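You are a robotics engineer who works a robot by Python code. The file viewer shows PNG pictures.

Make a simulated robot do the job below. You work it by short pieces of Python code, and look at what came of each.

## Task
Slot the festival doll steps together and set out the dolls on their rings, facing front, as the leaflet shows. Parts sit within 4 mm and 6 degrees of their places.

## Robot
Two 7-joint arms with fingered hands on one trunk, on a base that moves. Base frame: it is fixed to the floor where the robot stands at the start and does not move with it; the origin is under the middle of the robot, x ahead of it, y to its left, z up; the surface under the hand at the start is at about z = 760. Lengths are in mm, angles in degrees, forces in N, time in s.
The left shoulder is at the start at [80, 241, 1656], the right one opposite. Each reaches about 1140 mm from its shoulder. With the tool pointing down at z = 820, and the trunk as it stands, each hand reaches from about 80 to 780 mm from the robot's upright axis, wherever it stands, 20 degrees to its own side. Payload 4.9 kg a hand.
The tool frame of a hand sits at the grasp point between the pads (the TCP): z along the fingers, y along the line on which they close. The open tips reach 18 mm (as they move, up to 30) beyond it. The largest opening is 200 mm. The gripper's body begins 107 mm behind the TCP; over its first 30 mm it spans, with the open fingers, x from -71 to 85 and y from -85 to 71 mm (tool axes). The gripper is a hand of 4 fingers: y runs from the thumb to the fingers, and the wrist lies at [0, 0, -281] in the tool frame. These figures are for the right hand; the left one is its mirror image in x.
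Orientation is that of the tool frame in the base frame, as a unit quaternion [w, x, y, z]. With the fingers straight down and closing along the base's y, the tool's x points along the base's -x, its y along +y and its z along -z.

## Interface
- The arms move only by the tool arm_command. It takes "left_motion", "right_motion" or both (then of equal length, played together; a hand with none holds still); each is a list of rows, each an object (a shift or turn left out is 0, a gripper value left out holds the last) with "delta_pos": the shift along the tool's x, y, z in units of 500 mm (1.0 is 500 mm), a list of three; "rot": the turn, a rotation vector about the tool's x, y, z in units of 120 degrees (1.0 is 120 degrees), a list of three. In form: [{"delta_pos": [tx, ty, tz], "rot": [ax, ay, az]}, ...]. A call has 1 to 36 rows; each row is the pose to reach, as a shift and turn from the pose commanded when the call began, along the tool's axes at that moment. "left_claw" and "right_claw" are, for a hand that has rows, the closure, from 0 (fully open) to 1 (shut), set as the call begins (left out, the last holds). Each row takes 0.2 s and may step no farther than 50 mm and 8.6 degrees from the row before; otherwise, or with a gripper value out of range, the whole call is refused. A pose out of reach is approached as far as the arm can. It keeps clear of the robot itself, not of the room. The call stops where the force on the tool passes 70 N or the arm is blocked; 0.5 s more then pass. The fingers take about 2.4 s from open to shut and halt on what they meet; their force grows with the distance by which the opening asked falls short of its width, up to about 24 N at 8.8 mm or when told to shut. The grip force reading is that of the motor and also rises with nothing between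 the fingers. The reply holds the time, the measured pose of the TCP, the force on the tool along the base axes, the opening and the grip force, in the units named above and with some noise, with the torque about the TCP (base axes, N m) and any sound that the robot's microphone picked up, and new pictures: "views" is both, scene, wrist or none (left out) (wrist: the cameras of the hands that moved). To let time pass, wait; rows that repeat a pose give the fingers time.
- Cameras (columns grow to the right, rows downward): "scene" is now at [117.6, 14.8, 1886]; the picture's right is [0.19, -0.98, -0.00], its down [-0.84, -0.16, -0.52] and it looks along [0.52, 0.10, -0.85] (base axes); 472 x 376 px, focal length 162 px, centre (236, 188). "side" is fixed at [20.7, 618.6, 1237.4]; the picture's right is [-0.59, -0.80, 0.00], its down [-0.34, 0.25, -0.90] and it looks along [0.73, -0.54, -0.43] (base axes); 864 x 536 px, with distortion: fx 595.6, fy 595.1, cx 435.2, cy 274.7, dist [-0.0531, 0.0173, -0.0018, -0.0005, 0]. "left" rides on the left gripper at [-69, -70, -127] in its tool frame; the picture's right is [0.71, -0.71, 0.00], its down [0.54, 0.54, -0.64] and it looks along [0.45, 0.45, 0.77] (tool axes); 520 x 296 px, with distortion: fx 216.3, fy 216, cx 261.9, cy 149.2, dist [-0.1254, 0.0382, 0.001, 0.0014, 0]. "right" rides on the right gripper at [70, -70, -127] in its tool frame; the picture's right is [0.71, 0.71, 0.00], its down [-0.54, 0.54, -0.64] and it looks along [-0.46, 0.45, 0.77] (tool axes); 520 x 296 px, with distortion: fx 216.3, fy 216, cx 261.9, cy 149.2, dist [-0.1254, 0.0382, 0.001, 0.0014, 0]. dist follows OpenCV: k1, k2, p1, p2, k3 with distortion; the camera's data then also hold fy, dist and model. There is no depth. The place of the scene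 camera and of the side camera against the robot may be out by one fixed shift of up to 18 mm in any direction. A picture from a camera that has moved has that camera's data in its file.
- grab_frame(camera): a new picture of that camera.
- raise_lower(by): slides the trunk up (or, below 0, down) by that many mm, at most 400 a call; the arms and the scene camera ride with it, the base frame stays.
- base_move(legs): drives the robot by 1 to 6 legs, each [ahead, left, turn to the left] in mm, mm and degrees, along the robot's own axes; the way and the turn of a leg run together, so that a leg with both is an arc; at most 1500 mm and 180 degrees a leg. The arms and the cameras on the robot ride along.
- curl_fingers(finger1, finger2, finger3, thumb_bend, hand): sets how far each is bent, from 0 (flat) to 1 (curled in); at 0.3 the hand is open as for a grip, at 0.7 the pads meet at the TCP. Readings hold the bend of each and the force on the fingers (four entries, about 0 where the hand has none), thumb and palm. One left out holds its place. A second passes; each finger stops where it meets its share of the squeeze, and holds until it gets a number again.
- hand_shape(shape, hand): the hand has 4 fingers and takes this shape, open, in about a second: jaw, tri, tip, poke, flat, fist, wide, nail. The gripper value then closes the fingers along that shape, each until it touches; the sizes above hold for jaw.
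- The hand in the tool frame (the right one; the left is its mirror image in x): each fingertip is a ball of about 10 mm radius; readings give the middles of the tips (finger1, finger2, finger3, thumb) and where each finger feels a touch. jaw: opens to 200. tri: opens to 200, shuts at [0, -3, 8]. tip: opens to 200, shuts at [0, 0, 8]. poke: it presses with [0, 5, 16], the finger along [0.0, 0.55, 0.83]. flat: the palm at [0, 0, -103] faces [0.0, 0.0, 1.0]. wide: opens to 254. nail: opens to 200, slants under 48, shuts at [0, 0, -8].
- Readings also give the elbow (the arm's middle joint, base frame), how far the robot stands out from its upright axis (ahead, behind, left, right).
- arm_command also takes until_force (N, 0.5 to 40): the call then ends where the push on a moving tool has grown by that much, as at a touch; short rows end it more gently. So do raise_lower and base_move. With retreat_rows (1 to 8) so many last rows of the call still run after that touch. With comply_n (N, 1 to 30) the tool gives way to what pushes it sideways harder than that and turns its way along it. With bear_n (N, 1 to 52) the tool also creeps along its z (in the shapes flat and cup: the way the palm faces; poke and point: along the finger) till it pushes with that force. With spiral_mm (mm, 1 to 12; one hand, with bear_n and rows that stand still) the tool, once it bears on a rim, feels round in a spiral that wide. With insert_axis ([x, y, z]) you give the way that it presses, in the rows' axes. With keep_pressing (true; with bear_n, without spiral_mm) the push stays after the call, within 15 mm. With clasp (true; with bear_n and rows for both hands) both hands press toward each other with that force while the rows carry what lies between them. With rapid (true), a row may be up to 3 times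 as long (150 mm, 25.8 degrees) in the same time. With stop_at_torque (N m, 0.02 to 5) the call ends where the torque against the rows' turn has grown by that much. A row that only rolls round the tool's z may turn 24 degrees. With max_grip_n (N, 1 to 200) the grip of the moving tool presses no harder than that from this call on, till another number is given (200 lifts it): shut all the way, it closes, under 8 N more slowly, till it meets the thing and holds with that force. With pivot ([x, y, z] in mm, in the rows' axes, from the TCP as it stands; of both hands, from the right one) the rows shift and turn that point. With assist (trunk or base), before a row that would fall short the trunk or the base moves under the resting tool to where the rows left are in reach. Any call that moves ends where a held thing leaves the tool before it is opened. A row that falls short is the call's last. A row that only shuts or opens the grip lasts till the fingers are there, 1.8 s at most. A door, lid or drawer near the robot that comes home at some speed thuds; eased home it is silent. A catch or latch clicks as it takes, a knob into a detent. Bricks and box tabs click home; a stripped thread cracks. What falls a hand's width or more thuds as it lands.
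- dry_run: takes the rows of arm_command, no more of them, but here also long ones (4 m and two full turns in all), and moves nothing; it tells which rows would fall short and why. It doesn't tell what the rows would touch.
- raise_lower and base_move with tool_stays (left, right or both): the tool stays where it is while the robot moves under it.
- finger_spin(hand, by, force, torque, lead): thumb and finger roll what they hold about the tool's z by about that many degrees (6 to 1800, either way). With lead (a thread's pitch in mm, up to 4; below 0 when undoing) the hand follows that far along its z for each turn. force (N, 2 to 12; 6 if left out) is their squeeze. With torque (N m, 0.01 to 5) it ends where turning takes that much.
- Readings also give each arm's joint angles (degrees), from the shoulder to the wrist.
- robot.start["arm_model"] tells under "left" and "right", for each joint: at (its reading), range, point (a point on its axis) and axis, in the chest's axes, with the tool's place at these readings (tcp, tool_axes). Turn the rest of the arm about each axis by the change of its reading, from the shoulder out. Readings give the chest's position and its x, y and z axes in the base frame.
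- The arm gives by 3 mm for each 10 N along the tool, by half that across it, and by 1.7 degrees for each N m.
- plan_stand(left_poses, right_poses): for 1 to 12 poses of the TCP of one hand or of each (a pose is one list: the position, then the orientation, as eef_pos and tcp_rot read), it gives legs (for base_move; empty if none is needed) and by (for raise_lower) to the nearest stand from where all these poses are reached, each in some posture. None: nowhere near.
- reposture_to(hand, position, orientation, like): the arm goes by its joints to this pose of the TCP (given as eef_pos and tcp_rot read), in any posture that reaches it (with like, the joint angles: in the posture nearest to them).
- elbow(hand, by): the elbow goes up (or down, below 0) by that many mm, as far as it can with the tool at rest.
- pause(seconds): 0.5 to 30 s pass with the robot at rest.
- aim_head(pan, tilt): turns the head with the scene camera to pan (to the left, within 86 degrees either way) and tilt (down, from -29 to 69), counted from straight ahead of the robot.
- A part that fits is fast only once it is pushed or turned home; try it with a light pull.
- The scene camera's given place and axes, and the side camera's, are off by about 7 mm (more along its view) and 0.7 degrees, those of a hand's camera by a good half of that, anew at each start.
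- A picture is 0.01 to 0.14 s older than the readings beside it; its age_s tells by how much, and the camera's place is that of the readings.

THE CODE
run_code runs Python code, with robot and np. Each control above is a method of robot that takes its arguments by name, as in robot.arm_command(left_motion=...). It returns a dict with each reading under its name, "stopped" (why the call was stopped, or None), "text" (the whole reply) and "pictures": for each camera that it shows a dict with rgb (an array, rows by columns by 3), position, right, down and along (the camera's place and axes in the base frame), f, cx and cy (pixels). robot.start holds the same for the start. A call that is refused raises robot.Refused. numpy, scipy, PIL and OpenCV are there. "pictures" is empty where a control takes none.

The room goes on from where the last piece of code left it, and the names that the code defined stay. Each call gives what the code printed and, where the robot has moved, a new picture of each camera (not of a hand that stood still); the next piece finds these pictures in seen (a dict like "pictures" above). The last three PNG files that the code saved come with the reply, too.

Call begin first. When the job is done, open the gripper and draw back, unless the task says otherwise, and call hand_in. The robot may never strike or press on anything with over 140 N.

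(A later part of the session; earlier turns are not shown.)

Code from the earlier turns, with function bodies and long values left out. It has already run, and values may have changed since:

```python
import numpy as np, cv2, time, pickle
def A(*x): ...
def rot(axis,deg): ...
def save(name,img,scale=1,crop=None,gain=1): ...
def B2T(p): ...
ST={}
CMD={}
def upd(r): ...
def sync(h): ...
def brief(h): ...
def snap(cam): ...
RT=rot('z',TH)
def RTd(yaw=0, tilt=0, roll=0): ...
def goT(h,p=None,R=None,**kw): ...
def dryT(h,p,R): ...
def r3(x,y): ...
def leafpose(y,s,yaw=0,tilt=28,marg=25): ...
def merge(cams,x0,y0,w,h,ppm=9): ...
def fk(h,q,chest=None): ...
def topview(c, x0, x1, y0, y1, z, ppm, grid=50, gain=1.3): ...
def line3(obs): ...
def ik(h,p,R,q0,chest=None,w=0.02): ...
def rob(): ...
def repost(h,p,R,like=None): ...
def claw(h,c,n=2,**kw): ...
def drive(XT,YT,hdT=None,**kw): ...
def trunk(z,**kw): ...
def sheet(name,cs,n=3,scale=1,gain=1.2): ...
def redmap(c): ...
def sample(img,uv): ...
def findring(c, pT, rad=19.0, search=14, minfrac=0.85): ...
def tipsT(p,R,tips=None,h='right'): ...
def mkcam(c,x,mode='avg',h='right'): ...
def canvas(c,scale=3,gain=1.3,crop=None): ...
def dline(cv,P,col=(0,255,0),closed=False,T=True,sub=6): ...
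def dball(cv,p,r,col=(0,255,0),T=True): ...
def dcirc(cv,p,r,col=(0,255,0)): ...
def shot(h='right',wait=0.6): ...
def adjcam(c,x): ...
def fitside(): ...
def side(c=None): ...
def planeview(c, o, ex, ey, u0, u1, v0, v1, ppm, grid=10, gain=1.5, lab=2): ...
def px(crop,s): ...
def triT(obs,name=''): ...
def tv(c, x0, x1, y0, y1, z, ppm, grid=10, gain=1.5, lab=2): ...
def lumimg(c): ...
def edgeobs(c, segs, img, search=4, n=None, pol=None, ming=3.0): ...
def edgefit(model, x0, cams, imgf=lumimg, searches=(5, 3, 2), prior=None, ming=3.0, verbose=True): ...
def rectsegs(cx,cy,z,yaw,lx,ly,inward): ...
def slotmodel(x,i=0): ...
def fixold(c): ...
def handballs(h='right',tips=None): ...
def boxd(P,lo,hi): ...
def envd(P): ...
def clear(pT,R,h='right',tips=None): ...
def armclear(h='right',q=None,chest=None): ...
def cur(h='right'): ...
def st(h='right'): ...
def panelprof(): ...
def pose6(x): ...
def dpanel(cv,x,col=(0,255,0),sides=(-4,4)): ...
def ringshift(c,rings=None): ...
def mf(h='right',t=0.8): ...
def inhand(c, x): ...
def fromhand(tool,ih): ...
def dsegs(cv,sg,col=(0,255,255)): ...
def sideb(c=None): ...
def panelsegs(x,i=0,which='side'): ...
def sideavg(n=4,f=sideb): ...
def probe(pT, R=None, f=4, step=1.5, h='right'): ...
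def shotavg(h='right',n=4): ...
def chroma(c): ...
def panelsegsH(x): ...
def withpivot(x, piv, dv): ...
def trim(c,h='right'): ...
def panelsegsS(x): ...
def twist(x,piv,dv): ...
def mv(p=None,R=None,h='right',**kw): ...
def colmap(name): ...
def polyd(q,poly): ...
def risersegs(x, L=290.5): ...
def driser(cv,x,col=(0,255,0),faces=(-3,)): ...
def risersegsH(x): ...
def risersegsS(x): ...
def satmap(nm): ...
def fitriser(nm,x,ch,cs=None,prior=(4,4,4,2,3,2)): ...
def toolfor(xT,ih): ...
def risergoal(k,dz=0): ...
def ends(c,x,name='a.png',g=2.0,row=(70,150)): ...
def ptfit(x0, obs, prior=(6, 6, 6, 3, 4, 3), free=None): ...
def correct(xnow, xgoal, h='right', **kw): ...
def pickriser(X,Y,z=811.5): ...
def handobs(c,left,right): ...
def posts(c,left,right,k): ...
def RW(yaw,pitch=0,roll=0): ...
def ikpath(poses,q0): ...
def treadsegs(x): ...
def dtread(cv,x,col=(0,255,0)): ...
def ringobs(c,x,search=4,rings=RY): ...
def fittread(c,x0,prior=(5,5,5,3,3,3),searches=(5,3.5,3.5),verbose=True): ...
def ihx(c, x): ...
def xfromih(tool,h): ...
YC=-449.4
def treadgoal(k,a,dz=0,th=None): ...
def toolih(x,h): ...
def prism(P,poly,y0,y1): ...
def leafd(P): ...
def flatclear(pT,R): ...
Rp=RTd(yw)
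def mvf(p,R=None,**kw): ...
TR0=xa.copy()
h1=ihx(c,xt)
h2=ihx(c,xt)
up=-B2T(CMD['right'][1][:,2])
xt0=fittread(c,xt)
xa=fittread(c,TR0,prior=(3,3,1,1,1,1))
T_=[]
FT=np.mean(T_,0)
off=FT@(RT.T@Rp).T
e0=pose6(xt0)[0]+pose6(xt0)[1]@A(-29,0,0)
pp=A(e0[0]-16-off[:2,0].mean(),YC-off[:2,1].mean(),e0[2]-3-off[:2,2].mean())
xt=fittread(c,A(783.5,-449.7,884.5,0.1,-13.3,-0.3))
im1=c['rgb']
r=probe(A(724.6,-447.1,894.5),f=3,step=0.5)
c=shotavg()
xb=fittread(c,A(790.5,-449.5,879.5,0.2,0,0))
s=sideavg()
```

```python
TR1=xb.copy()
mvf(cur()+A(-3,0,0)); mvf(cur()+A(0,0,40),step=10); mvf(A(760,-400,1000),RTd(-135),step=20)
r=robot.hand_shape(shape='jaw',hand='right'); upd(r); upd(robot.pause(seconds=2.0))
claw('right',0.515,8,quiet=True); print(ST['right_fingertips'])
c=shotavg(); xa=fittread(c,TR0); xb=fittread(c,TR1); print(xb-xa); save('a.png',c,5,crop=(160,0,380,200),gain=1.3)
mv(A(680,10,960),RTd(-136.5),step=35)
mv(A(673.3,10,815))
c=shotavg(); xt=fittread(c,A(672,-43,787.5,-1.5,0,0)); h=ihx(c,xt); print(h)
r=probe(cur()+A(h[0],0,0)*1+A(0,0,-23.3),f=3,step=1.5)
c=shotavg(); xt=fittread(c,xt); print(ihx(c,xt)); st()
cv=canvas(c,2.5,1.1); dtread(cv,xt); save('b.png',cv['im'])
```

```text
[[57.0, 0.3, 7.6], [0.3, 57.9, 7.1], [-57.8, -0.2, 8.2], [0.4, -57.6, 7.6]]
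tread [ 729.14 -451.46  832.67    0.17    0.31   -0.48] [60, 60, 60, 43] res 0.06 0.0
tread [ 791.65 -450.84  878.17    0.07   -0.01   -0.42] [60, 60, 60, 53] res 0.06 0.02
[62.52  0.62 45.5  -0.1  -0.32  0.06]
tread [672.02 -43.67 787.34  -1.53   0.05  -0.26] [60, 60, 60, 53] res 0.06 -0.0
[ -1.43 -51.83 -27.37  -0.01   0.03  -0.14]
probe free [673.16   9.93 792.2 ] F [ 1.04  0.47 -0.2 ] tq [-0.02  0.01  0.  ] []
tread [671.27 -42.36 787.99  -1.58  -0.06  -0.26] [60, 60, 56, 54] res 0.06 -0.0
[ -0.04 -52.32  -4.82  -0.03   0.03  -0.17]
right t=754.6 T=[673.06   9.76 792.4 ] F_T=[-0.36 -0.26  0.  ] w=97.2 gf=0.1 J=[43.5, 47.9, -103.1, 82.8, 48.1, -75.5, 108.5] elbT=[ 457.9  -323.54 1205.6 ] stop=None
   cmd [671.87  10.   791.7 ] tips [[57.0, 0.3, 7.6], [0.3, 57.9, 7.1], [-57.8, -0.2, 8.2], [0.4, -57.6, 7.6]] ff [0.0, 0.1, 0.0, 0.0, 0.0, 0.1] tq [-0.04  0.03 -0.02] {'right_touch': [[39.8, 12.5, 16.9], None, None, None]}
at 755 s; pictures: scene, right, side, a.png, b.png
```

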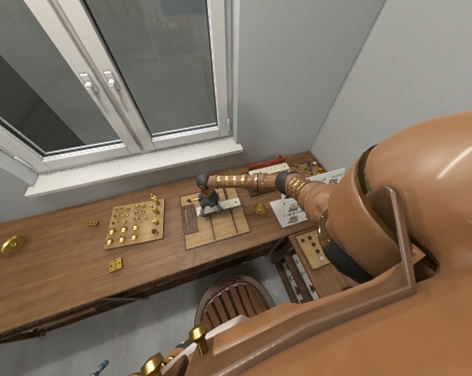

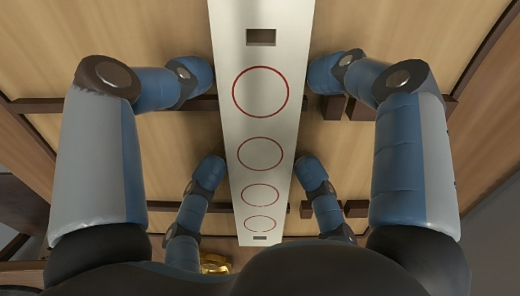

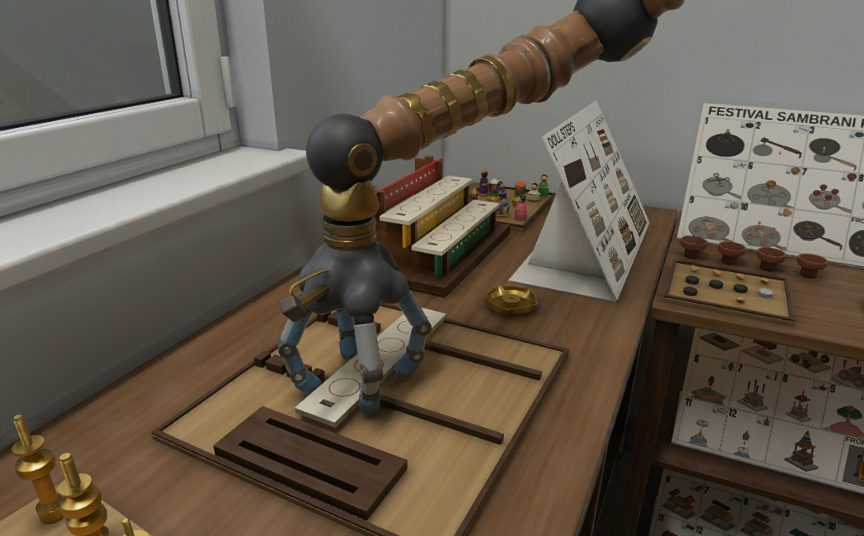

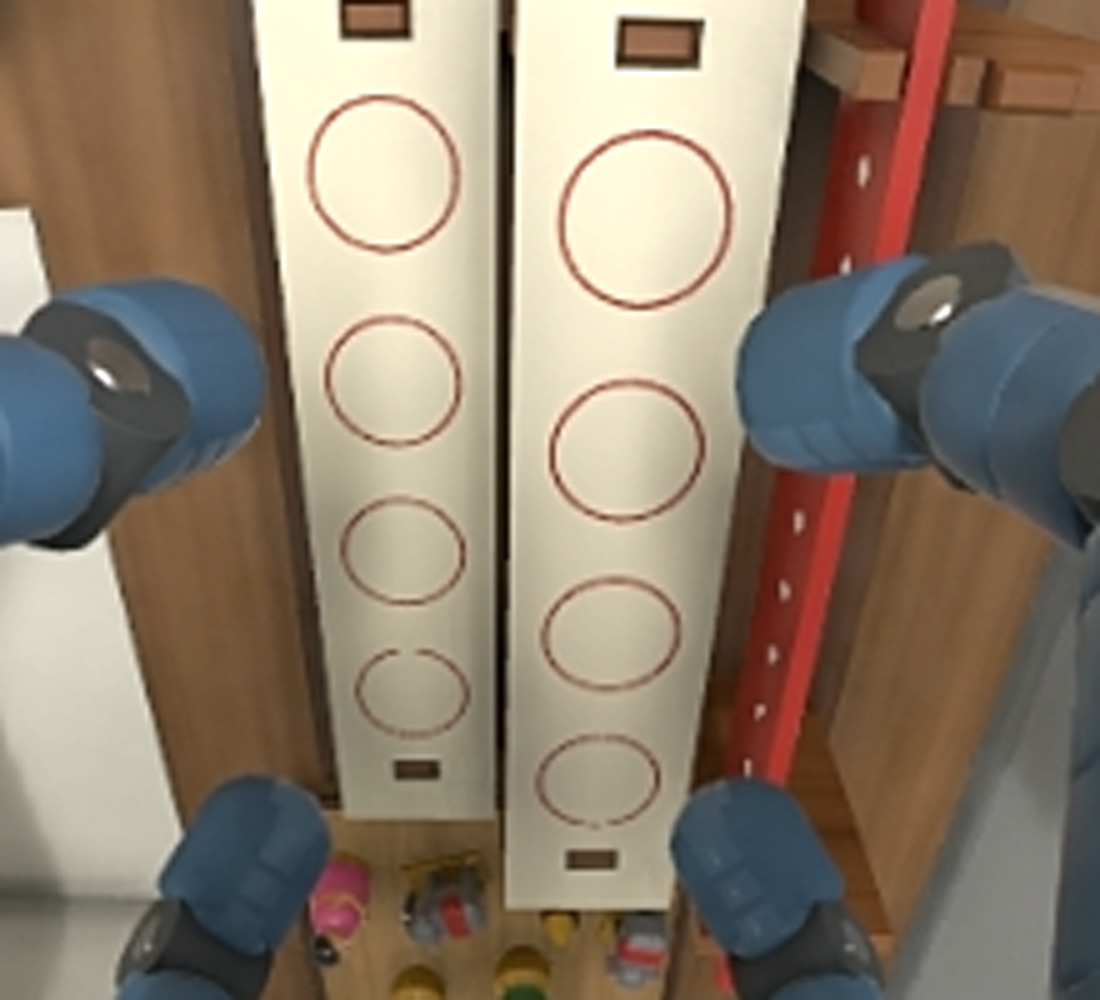

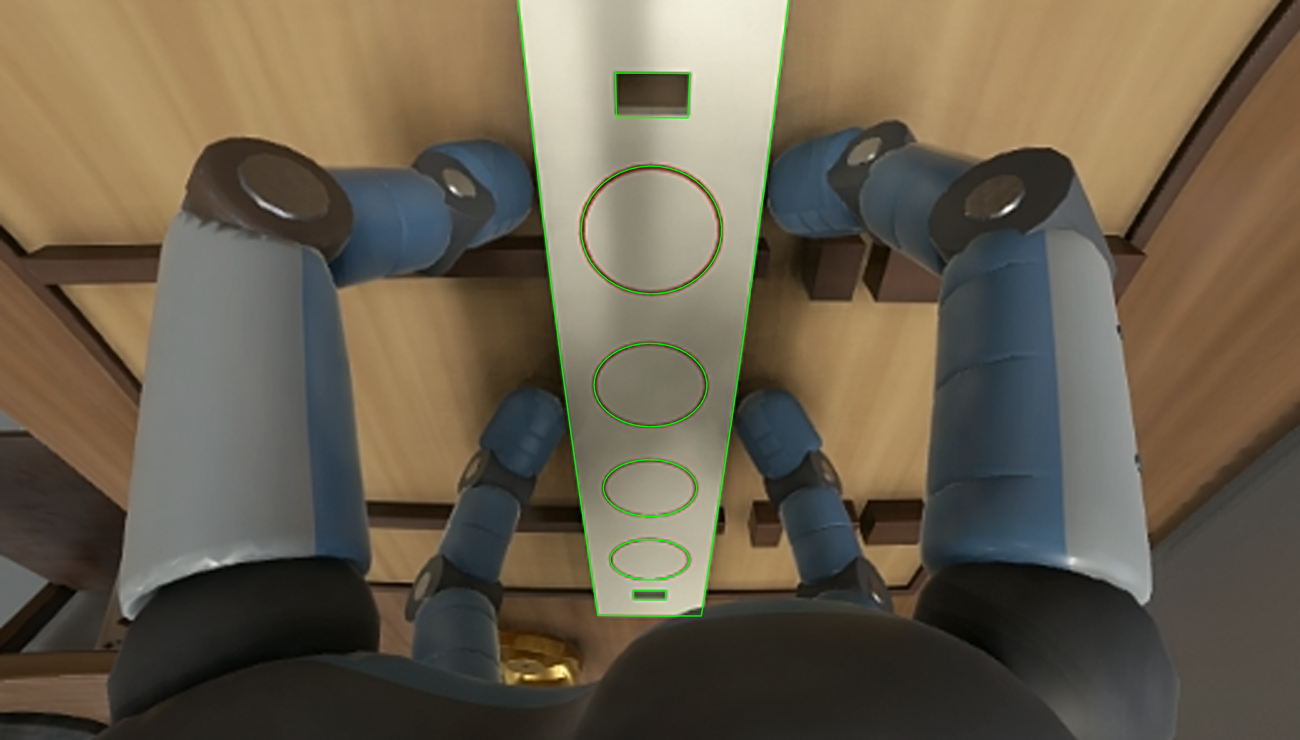

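```python
claw('right',0.75,6,max_grip_n=8,quiet=True)
r=probe(cur()+A(0,0,20),f=5,step=2.5)
c=shotavg(); xt=fittread(c,xt+A(0,-1,20,0,0,0)); h1=ihx(c,xt); print(h1)
assert abs(h1[2]+4)<2
mv(cur()+A(0,0,60))
mv(A(760,0,985),step=25)
mv(A(850,-396,985),RTd(-134.6),step=25)
g=A(853.0,-449.7,925+12,0.1,0,-0.3); p,R=toolih(g,h1)
mv(p+A(0,0,15),R,step=10); r=probe(p,R,f=3,step=1.5)
c=shotavg(); xt=fittread(c,xfromih(c['tool'],h1)); h1=ihx(c,xt); print(h1); st()
xb=fittread(c,TR1,prior=(3,3,1,1,1,1)); xa=fittread(c,TR0,prior=(3,3,1,1,1,1)); print(xt-xb,xt-xa)
save('a.png',c,24,crop=(238,20,288,54),gain=2.5)
save('b.png',c,2.5,gain=1.3)
```

```text
probe free [671.76   9.43 811.5 ] F [-0.72 -0.07 -1.  ] tq [ 0.04 -0.   -0.01] []
tread [671.15 -44.06 807.8   -1.37  -0.13   0.08] [60, 60, 60, 52] res 0.06 -0.03
[  0.08 -52.85  -4.12   0.19  -0.07   0.13]
probe free [ 853.46 -396.71  940.9 ] F [-0.05 -0.31 -0.8 ] tq [ 0.04 -0.02 -0.02] []
tread [ 852.69 -450.28  937.32   -0.14    0.32   -0.25] [60, 60, 60, 50] res 0.06 -0.02
[ -0.02 -52.95  -4.3    0.08   0.03   0.27]
right t=770.5 T=[ 852.87 -396.96  940.9 ] F_T=[ 0.97 -0.74 -1.3 ] w=84.3 gf=8.1 J=[61.5, 64.6, -90.2, 63.0, 66.7, -78.7, 61.2] elbT=[ 452.03 -468.56 1320.5 ] stop=None
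   cmd [ 853.01 -396.82  940.73] tips [[49.6, 1.0, 7.3], [0.9, 49.2, 8.0], [-49.7, -1.0, 7.6], [-0.2, -50.6, 6.8]] ff [8.4, 8.1, 8.5, 0.0, 8.1, 0.1] tq [ 0.04 -0.03 -0.01] {'right_touch': [[45.3, -4.2, 7.9], [-3.9, 44.9, 7.8], [-44.3, 3.9, 7.9], [5.0, -45.8, 6.7]]}
tread [ 790.76 -450.72  879.16    0.11    0.29   -0.45] [34, 45, 31, 21] res 0.06 -0.01
tread [ 728.22 -451.29  833.82    0.29    0.25   -0.52] [43, 0, 43, 31] res 0.06 0.02
[61.93  0.44 58.16 -0.25  0.04  0.21] [124.48   1.02 103.5   -0.43   0.07   0.27]
at 770 s; pictures: scene, right, side, a.png, b.png
```

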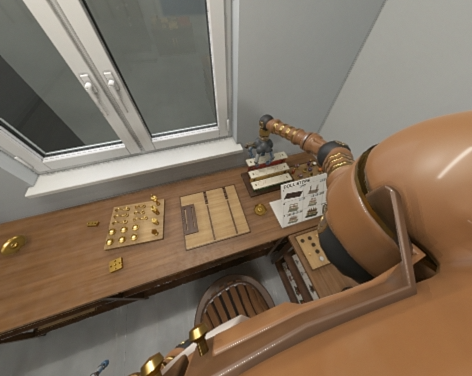

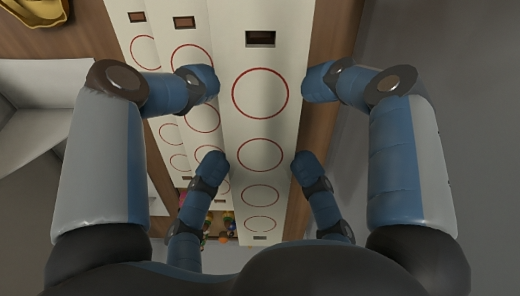

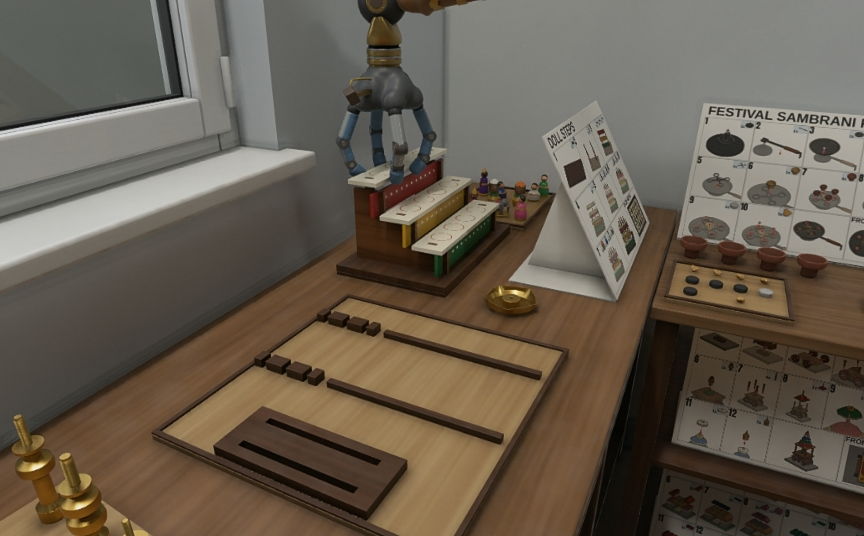

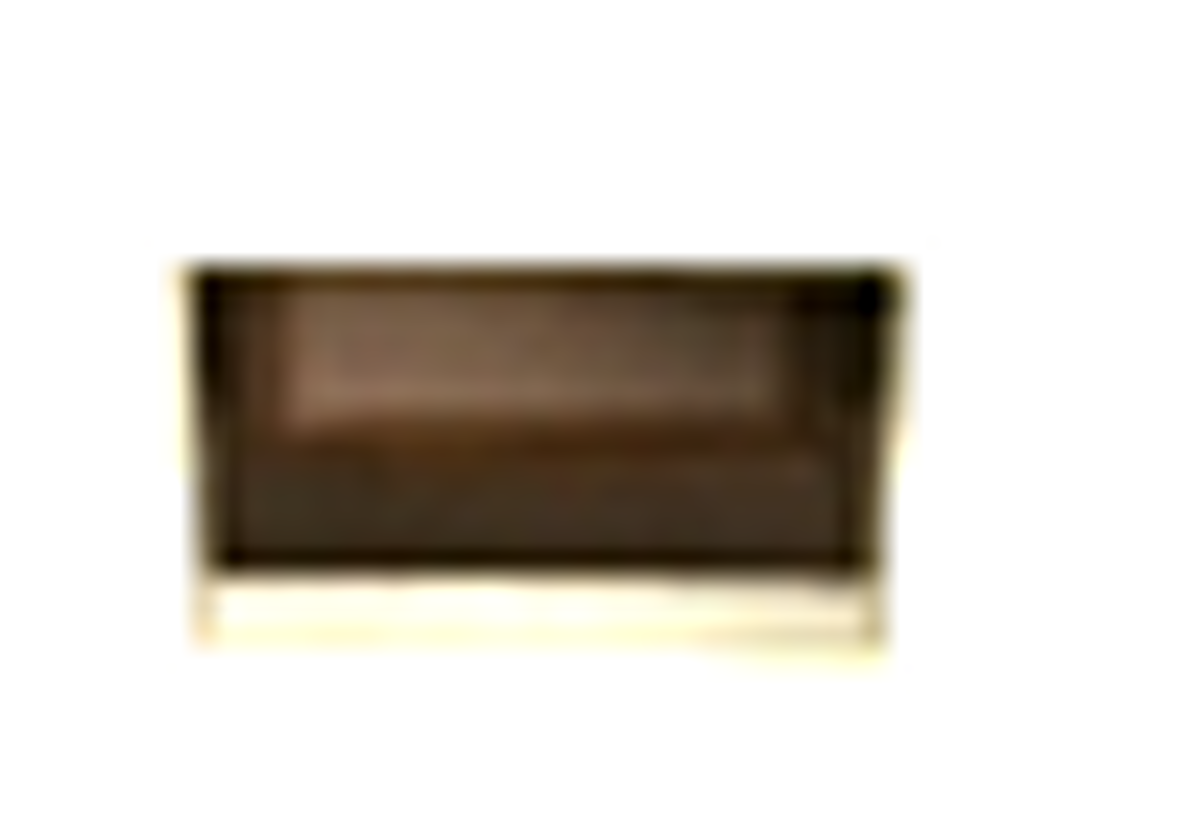

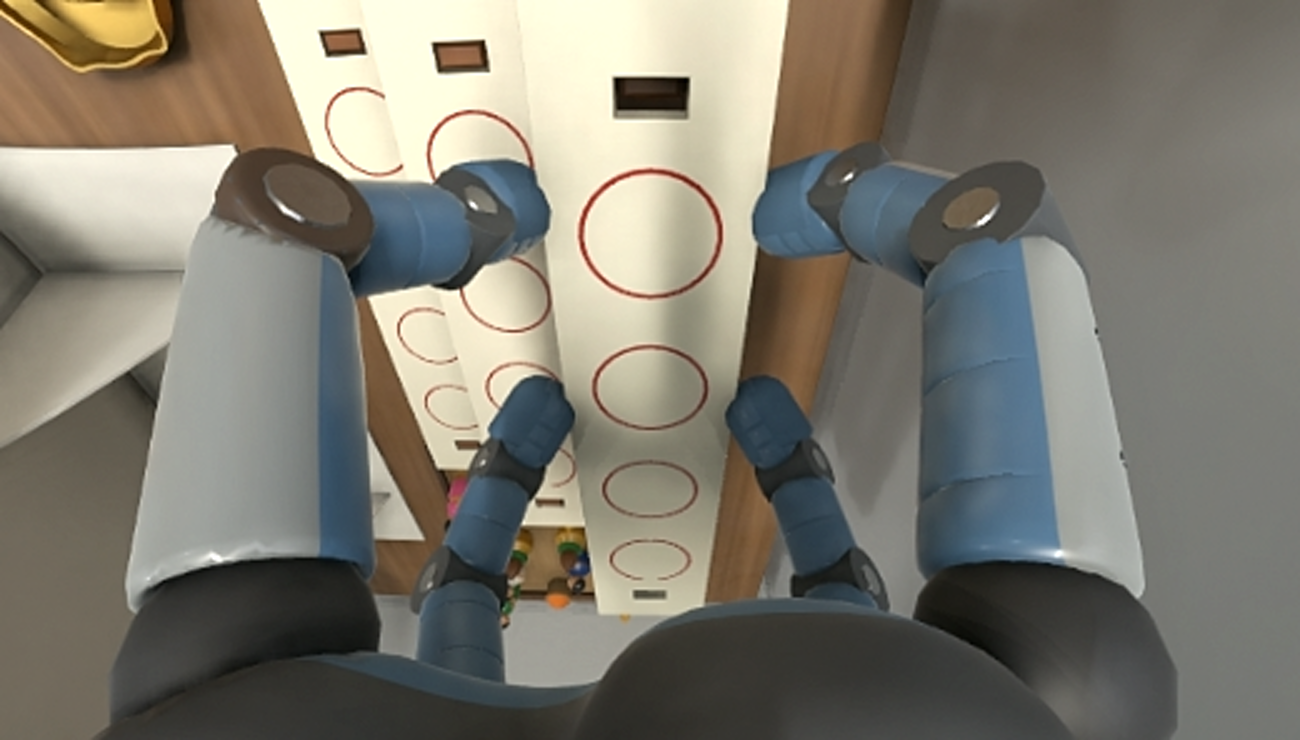

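```python
piv=pose6(xt)[0]+pose6(xt)[1]@A(0,120.35,-7)
Q=rot('z',0.28)@rot('x',-0.15); p=cur(); R=CMD['right'][1]
mv(piv+Q@(p-piv),RT@Q@RT.T@R)
r=probe(cur()-A(0,0,14.5),f=4.0,step=0.7); print(mf())
c=shotavg(); xt=fittread(c,xfromih(c['tool'],h1)); print(ihx(c,xt)); st()
xb=fittread(c,TR1,prior=(3,3,1,1,1,1)); print(xt-xb)
save('a.png',c,24,crop=(238,20,288,54),gain=2.)
save('b.png',c,24,crop=(235,222,285,250),gain=1.5)
```

```text
probe free [ 853.73 -398.33  927.4 ] F [-2.38 -0.21  1.4 ] tq [ 0.02  0.07 -0.07] []
[-1.37  0.53  1.07]
tread [ 853.99 -450.69  923.67    0.06   -0.09   -0.23] [60, 60, 59, 52] res 0.07 -0.02
[ -0.42 -53.04  -4.12  -0.14  -0.     0.24]
right t=776.8 T=[ 853.73 -398.1   927.3 ] F_T=[-0.7   0.82  0.6 ] w=84.6 gf=7.7 J=[61.0, 64.6, -91.4, 61.6, 67.3, -77.0, 60.5] elbT=[ 456.27 -462.09 1318.9 ] stop=None
   cmd [ 853.33 -396.79  926.4 ] tips [[49.6, 1.0, 7.3], [0.9, 49.2, 8.0], [-50.6, -1.0, 8.5], [-0.2, -50.6, 6.8]] ff [8.5, 8.1, 9.2, 0.0, 8.9, 0.0] tq [0.08 0.02 0.  ] {'right_touch': [[44.8, -4.3, 7.9], [-4.0, 45.3, 7.2], [-46.8, 5.0, 7.8], [4.7, -45.8, 7.0]]}
tread [ 791.38 -450.38  878.22    0.14    0.15   -0.3 ] [28, 54, 22, 20] res 0.06 -0.0
[62.61 -0.31 45.45 -0.08 -0.25  0.07]
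at 777 s; pictures: scene, right, side, a.png, b.png
```

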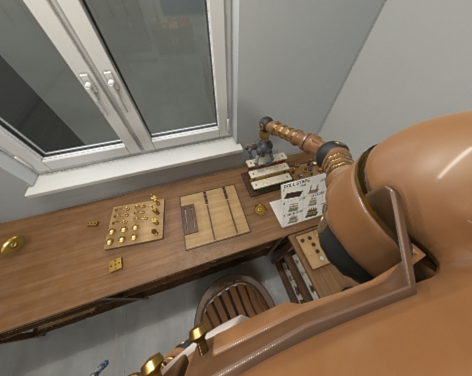

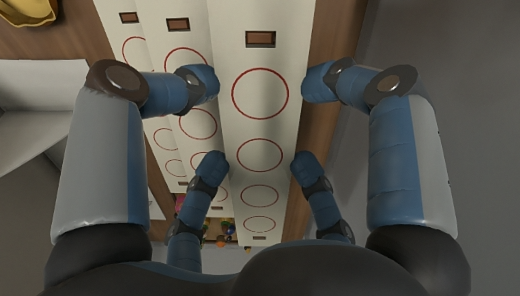

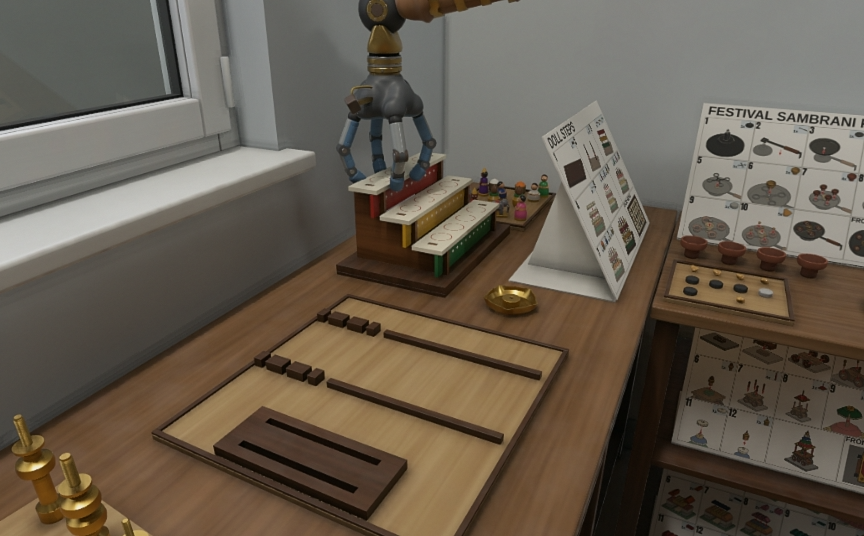

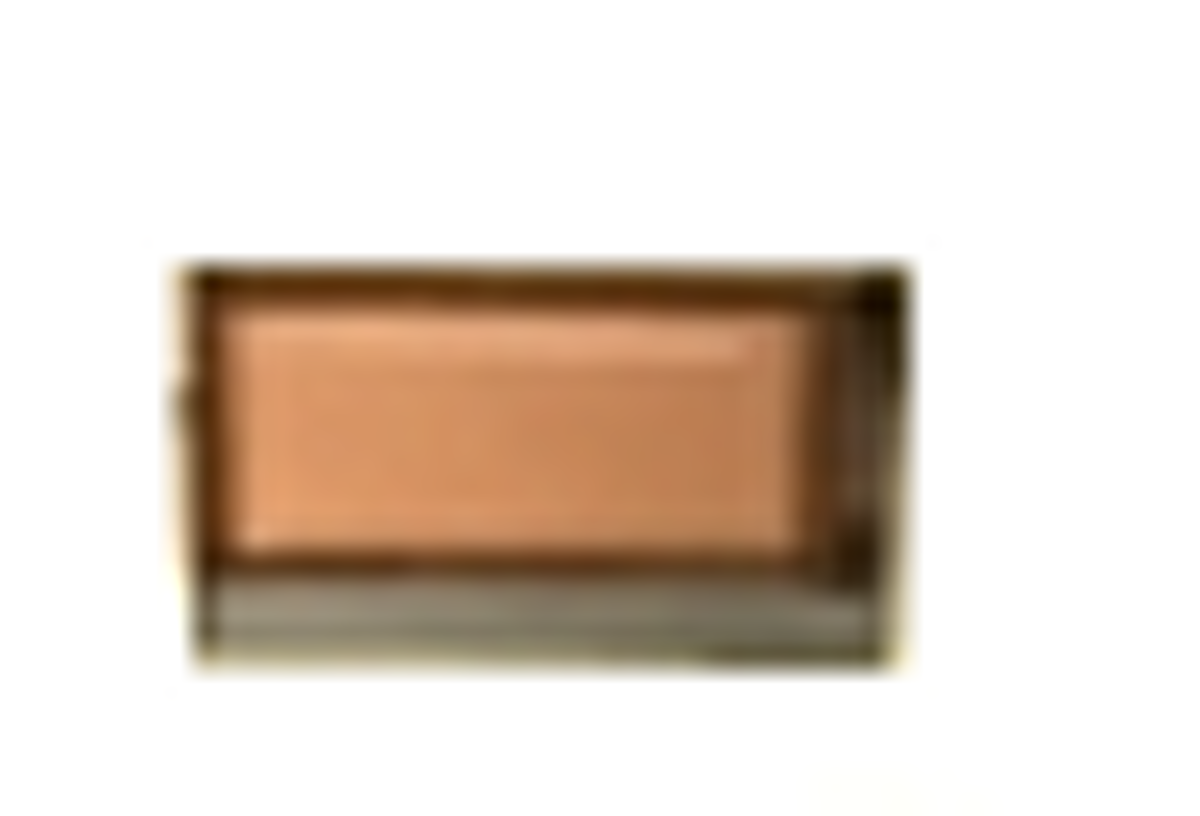

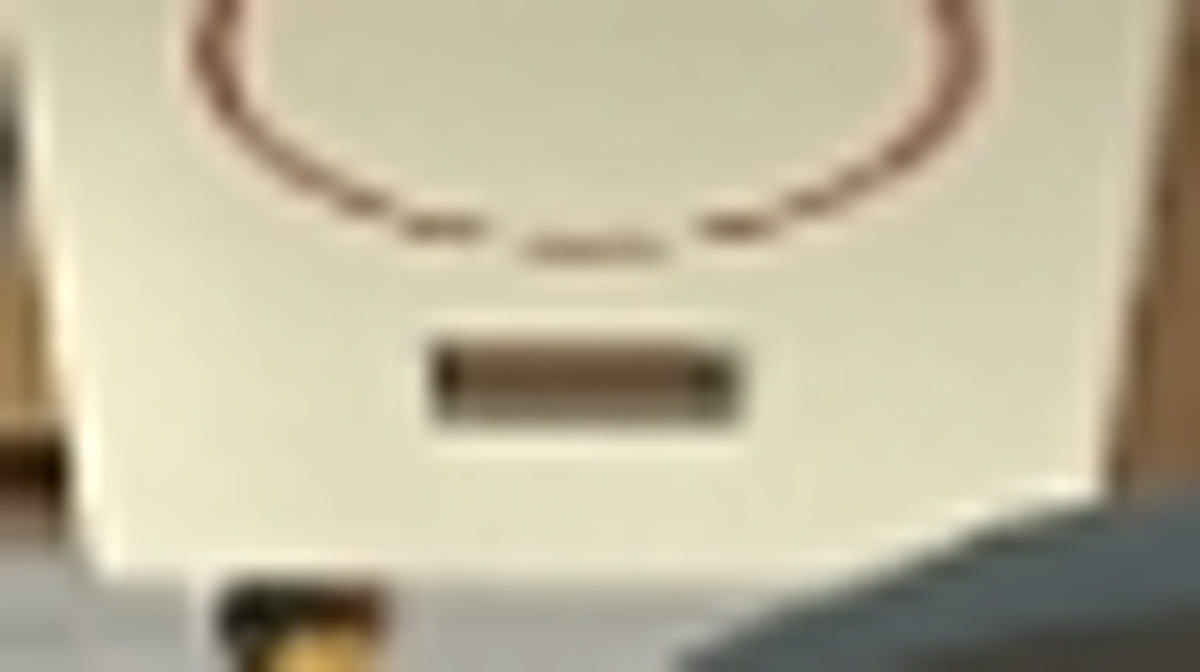

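```python
mv(cur()+A(-0.4,0,0))
claw('right',0.52,4,quiet=True); mv(cur()+A(0,0,30),step=6); mv(A(800,-420,1030),RTd(-135))
c=shotavg(); TR2=A(853,-449.7,925,0.1,0,0)
xs=[fittread(c,x) for x in(TR0,TR1,TR2)]
save('a.png',c,2.5,gain=1.2)
for k in ('chest','right_elbow'): print(k,[ (kk,ST[kk]) for kk in ST if k in kk])
```

```text
tread [ 728.25 -450.77  832.75    0.11    0.23   -0.21] [47, 49, 44, 51] res 0.06 -0.0
tread [ 790.75 -450.41  877.81    0.13    0.1    -0.43] [51, 60, 60, 60] res 0.06 0.01
tread [ 853.26 -450.45  923.26    0.09   -0.06   -0.44] [60, 35, 60, 44] res 0.07 -0.02
chest [('chest position', [16.8, 42.8, 1512.6]), ('chest axes', [[0.7655, 0.6435, -0.0021], [-0.6435, 0.7655, 0.0015], [0.0026, 0.0002, 1.0]])]
right_elbow [('right_elbow', [602.2, -281.4, 1352.6])]
at 782 s; pictures: scene, right, side, a.png
```

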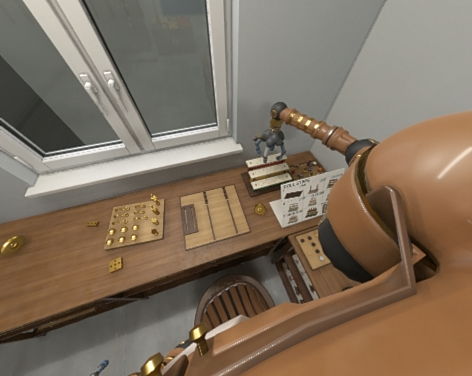

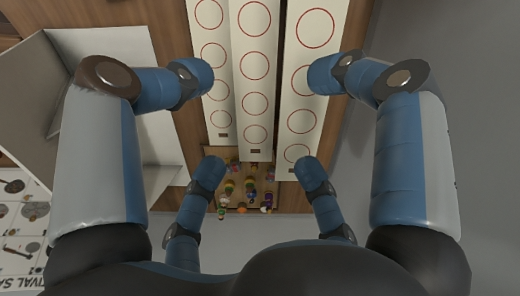

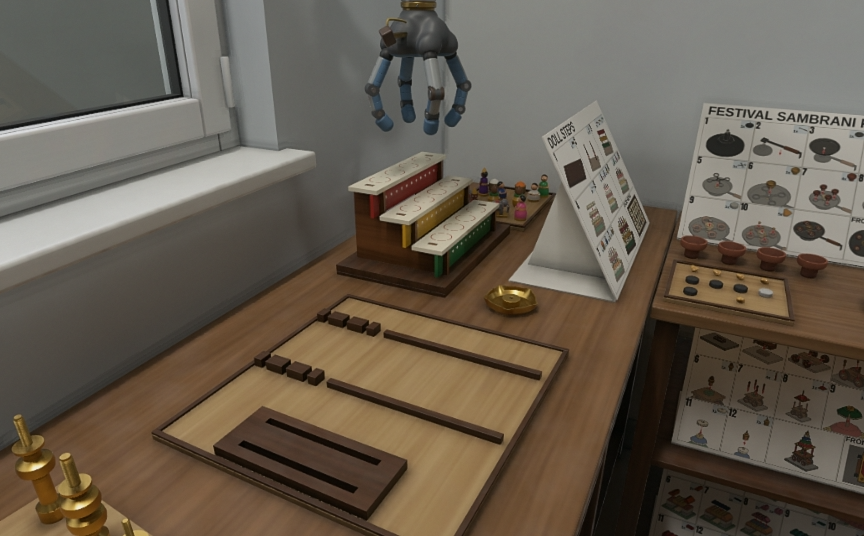

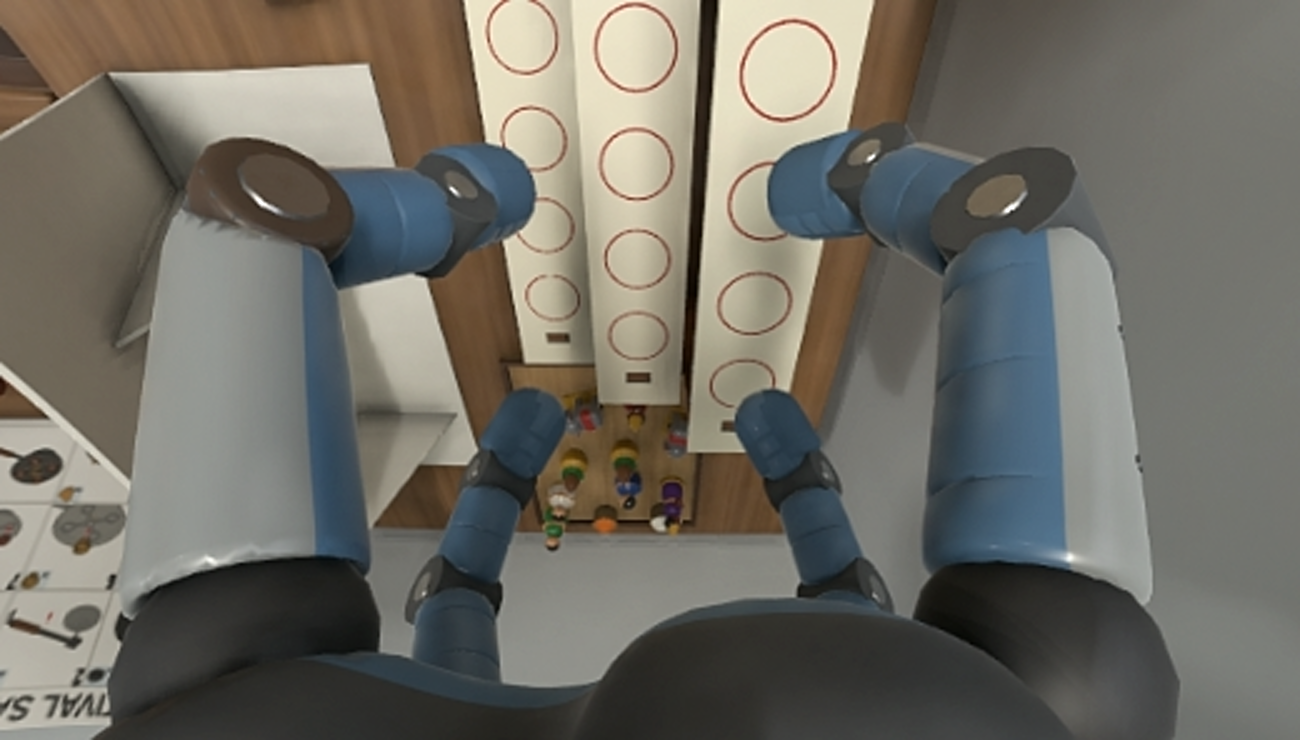

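```python
TRS=[A(728.6,-450.2,833.3,0.1,0,0),A(790.9,-450.0,878.8,0.1,0,0),A(853.2,-450.0,924.2,0.1,0,0)]
mv(A(680,-400,1090),RTd(-100))
r=drive(45,-110,18); sync('right'); st(); print(rob()); print(armclear())
print({k:v for k,v in ST.items() if 'stand' in k or 'out' in k or 'left_eef' in k or k=='left_elbow'})
```

```text
drive  None [  43.02 -116.76    0.  ] 17.700000000000003
right t=786.0 T=[ 736.16 -476.93 1090.6 ] F_T=[-0.29 -0.98 -0.4 ] w=96.9 gf=0.2 J=[87.1, 74.0, -95.1, 107.7, 73.0, -90.2, 43.3] elbT=[ 387.39 -704.53 1384.8 ] stop=None
   cmd [ 736.16 -476.93 1090.6 ] tips [[56.7, -0.1, 8.3], [0.5, 57.1, 9.2], [-58.7, 0.6, 8.4], [0.6, -57.3, 7.3]] ff [0.0, 0.1, 0.1, 0.0, 0.0, 0.0] tq [-0.02 -0.01 -0.01] {'right_touch': [[44.9, -3.5, 7.8], [-3.1, 44.8, 8.1], [-45.7, 4.0, 7.8], [5.0, -46.4, 6.8]]}
(array([ 92.8, -82.9,   0. ]), array([[ 0.7 , -0.72,  0.  ],
       [ 0.72,  0.7 ,  0.  ],
       [ 0.  ,  0.  ,  1.  ]]))
(169, 'rwall')
{'left_eef_pos': [-246.1, 370.7, 754.5], 'left_elbow': [24.3, 58.5, 1073.7], 'stands out': [642.0, 300.0, 678.0, 752.0], "right joints allow a turn about the tool's z of": [140.0, -210.0], "left joints allow a turn about the tool's z of": [310.0, 0.0], 'right hand out of reach, approached as far as the arm can': 'row 1 (row 1: joint 3, 7 at its end (1 is at the shoulder); short by 12.0 mm and 4.0 degrees)'}
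at 786 s; pictures: scene, right, left, side
```

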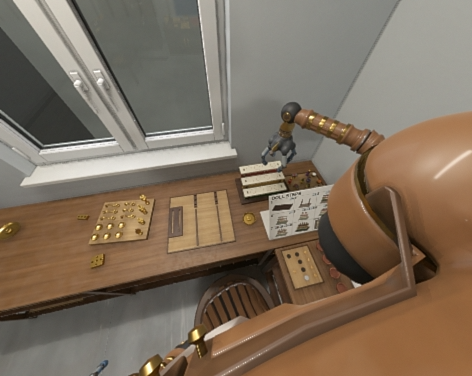

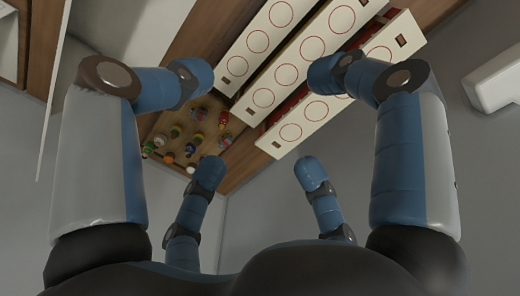

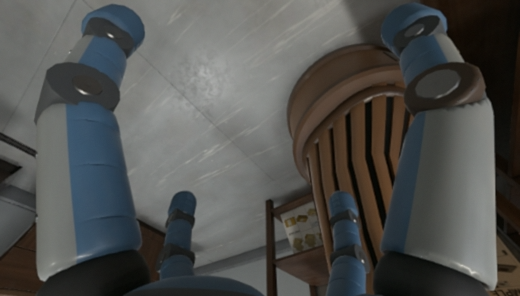

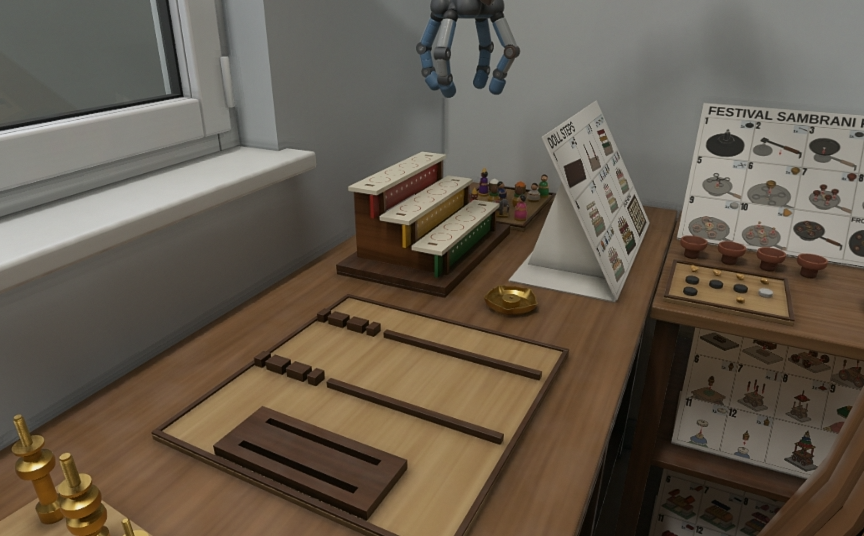

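```python
_envd0=envd if '_envd0' not in globals() else _envd0
def envd(P):
    d=_envd0(P)
    d['steps']=np.minimum.reduce([boxd(P,[699.4+62.2*k,-595.5,764],[883,-304.5,TRS[k][2]]) for k in range(3)]+[boxd(P,[680,-612,760],[903,-287,782])])
    return d
claw('right',0.3,4,quiet=True)
mv(A(780,-680,1040),RTd(-135),step=25)
SV={}
for nm,p,yaw in [('s1',(770,-750,930),-135),('s2',(780,-780,930),-90),('s3',(790,-785,930),-45),('s4',(790,-790,930),0)]:
    mv(A(p),RTd(yaw),step=20); SV[nm]=shotavg(n=6); print(nm,brief('right'),armclear())
save('a.png',np.vstack([SV['s1']['rgb'][:240,110:410],SV['s2']['rgb'][:240,110:410]]),3,gain=1.6)
save('b.png',np.vstack([SV['s3']['rgb'][:240,110:410],SV['s4']['rgb'][:240,110:410]]),3,gain=1.6)
```

```text
s1 right t=792.3 T=[ 770.8  -751.54  927.7 ] F_T=[-0.08  0.49  1.5 ] w=136.9 gf=0.1 J=[88.1, 65.4, -93.3, 63.5, 68.9, -76.5, 41.5] elbT=[ 375.88 -688.68 1323.7 ] stop=None (143, 'rwall')
s2 right t=794.8 T=[ 779.86 -779.23  928.6 ] F_T=[-0.36 -0.04  0.4 ] w=136.9 gf=0.1 J=[85.3, 67.6, -94.5, 56.0, 73.3, -74.1, -8.2] elbT=[ 396.73 -681.42 1336.1 ] stop=None (112, 'rwall')
s3 right t=797.3 T=[ 790.94 -783.09  929.1 ] F_T=[ 0.69  0.65 -0.2 ] w=136.9 gf=0.1 J=[83.1, 69.0, -96.2, 52.2, 76.9, -72.5, -54.7] elbT=[ 411.55 -677.4  1345.2 ] stop=None (106, 'rwall')
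s4 right t=799.6 T=[ 791.25 -790.39  928.7 ] F_T=[ 0.14  0.26 -0.8 ] w=136.9 gf=0.1 J=[82.4, 69.8, -98.2, 50.6, 79.1, -71.0, -100.8] elbT=[ 412.93 -677.57 1349.6 ] stop=None (103, 'rwall')
at 800 s; pictures: scene, right, side, a.png, b.png
```

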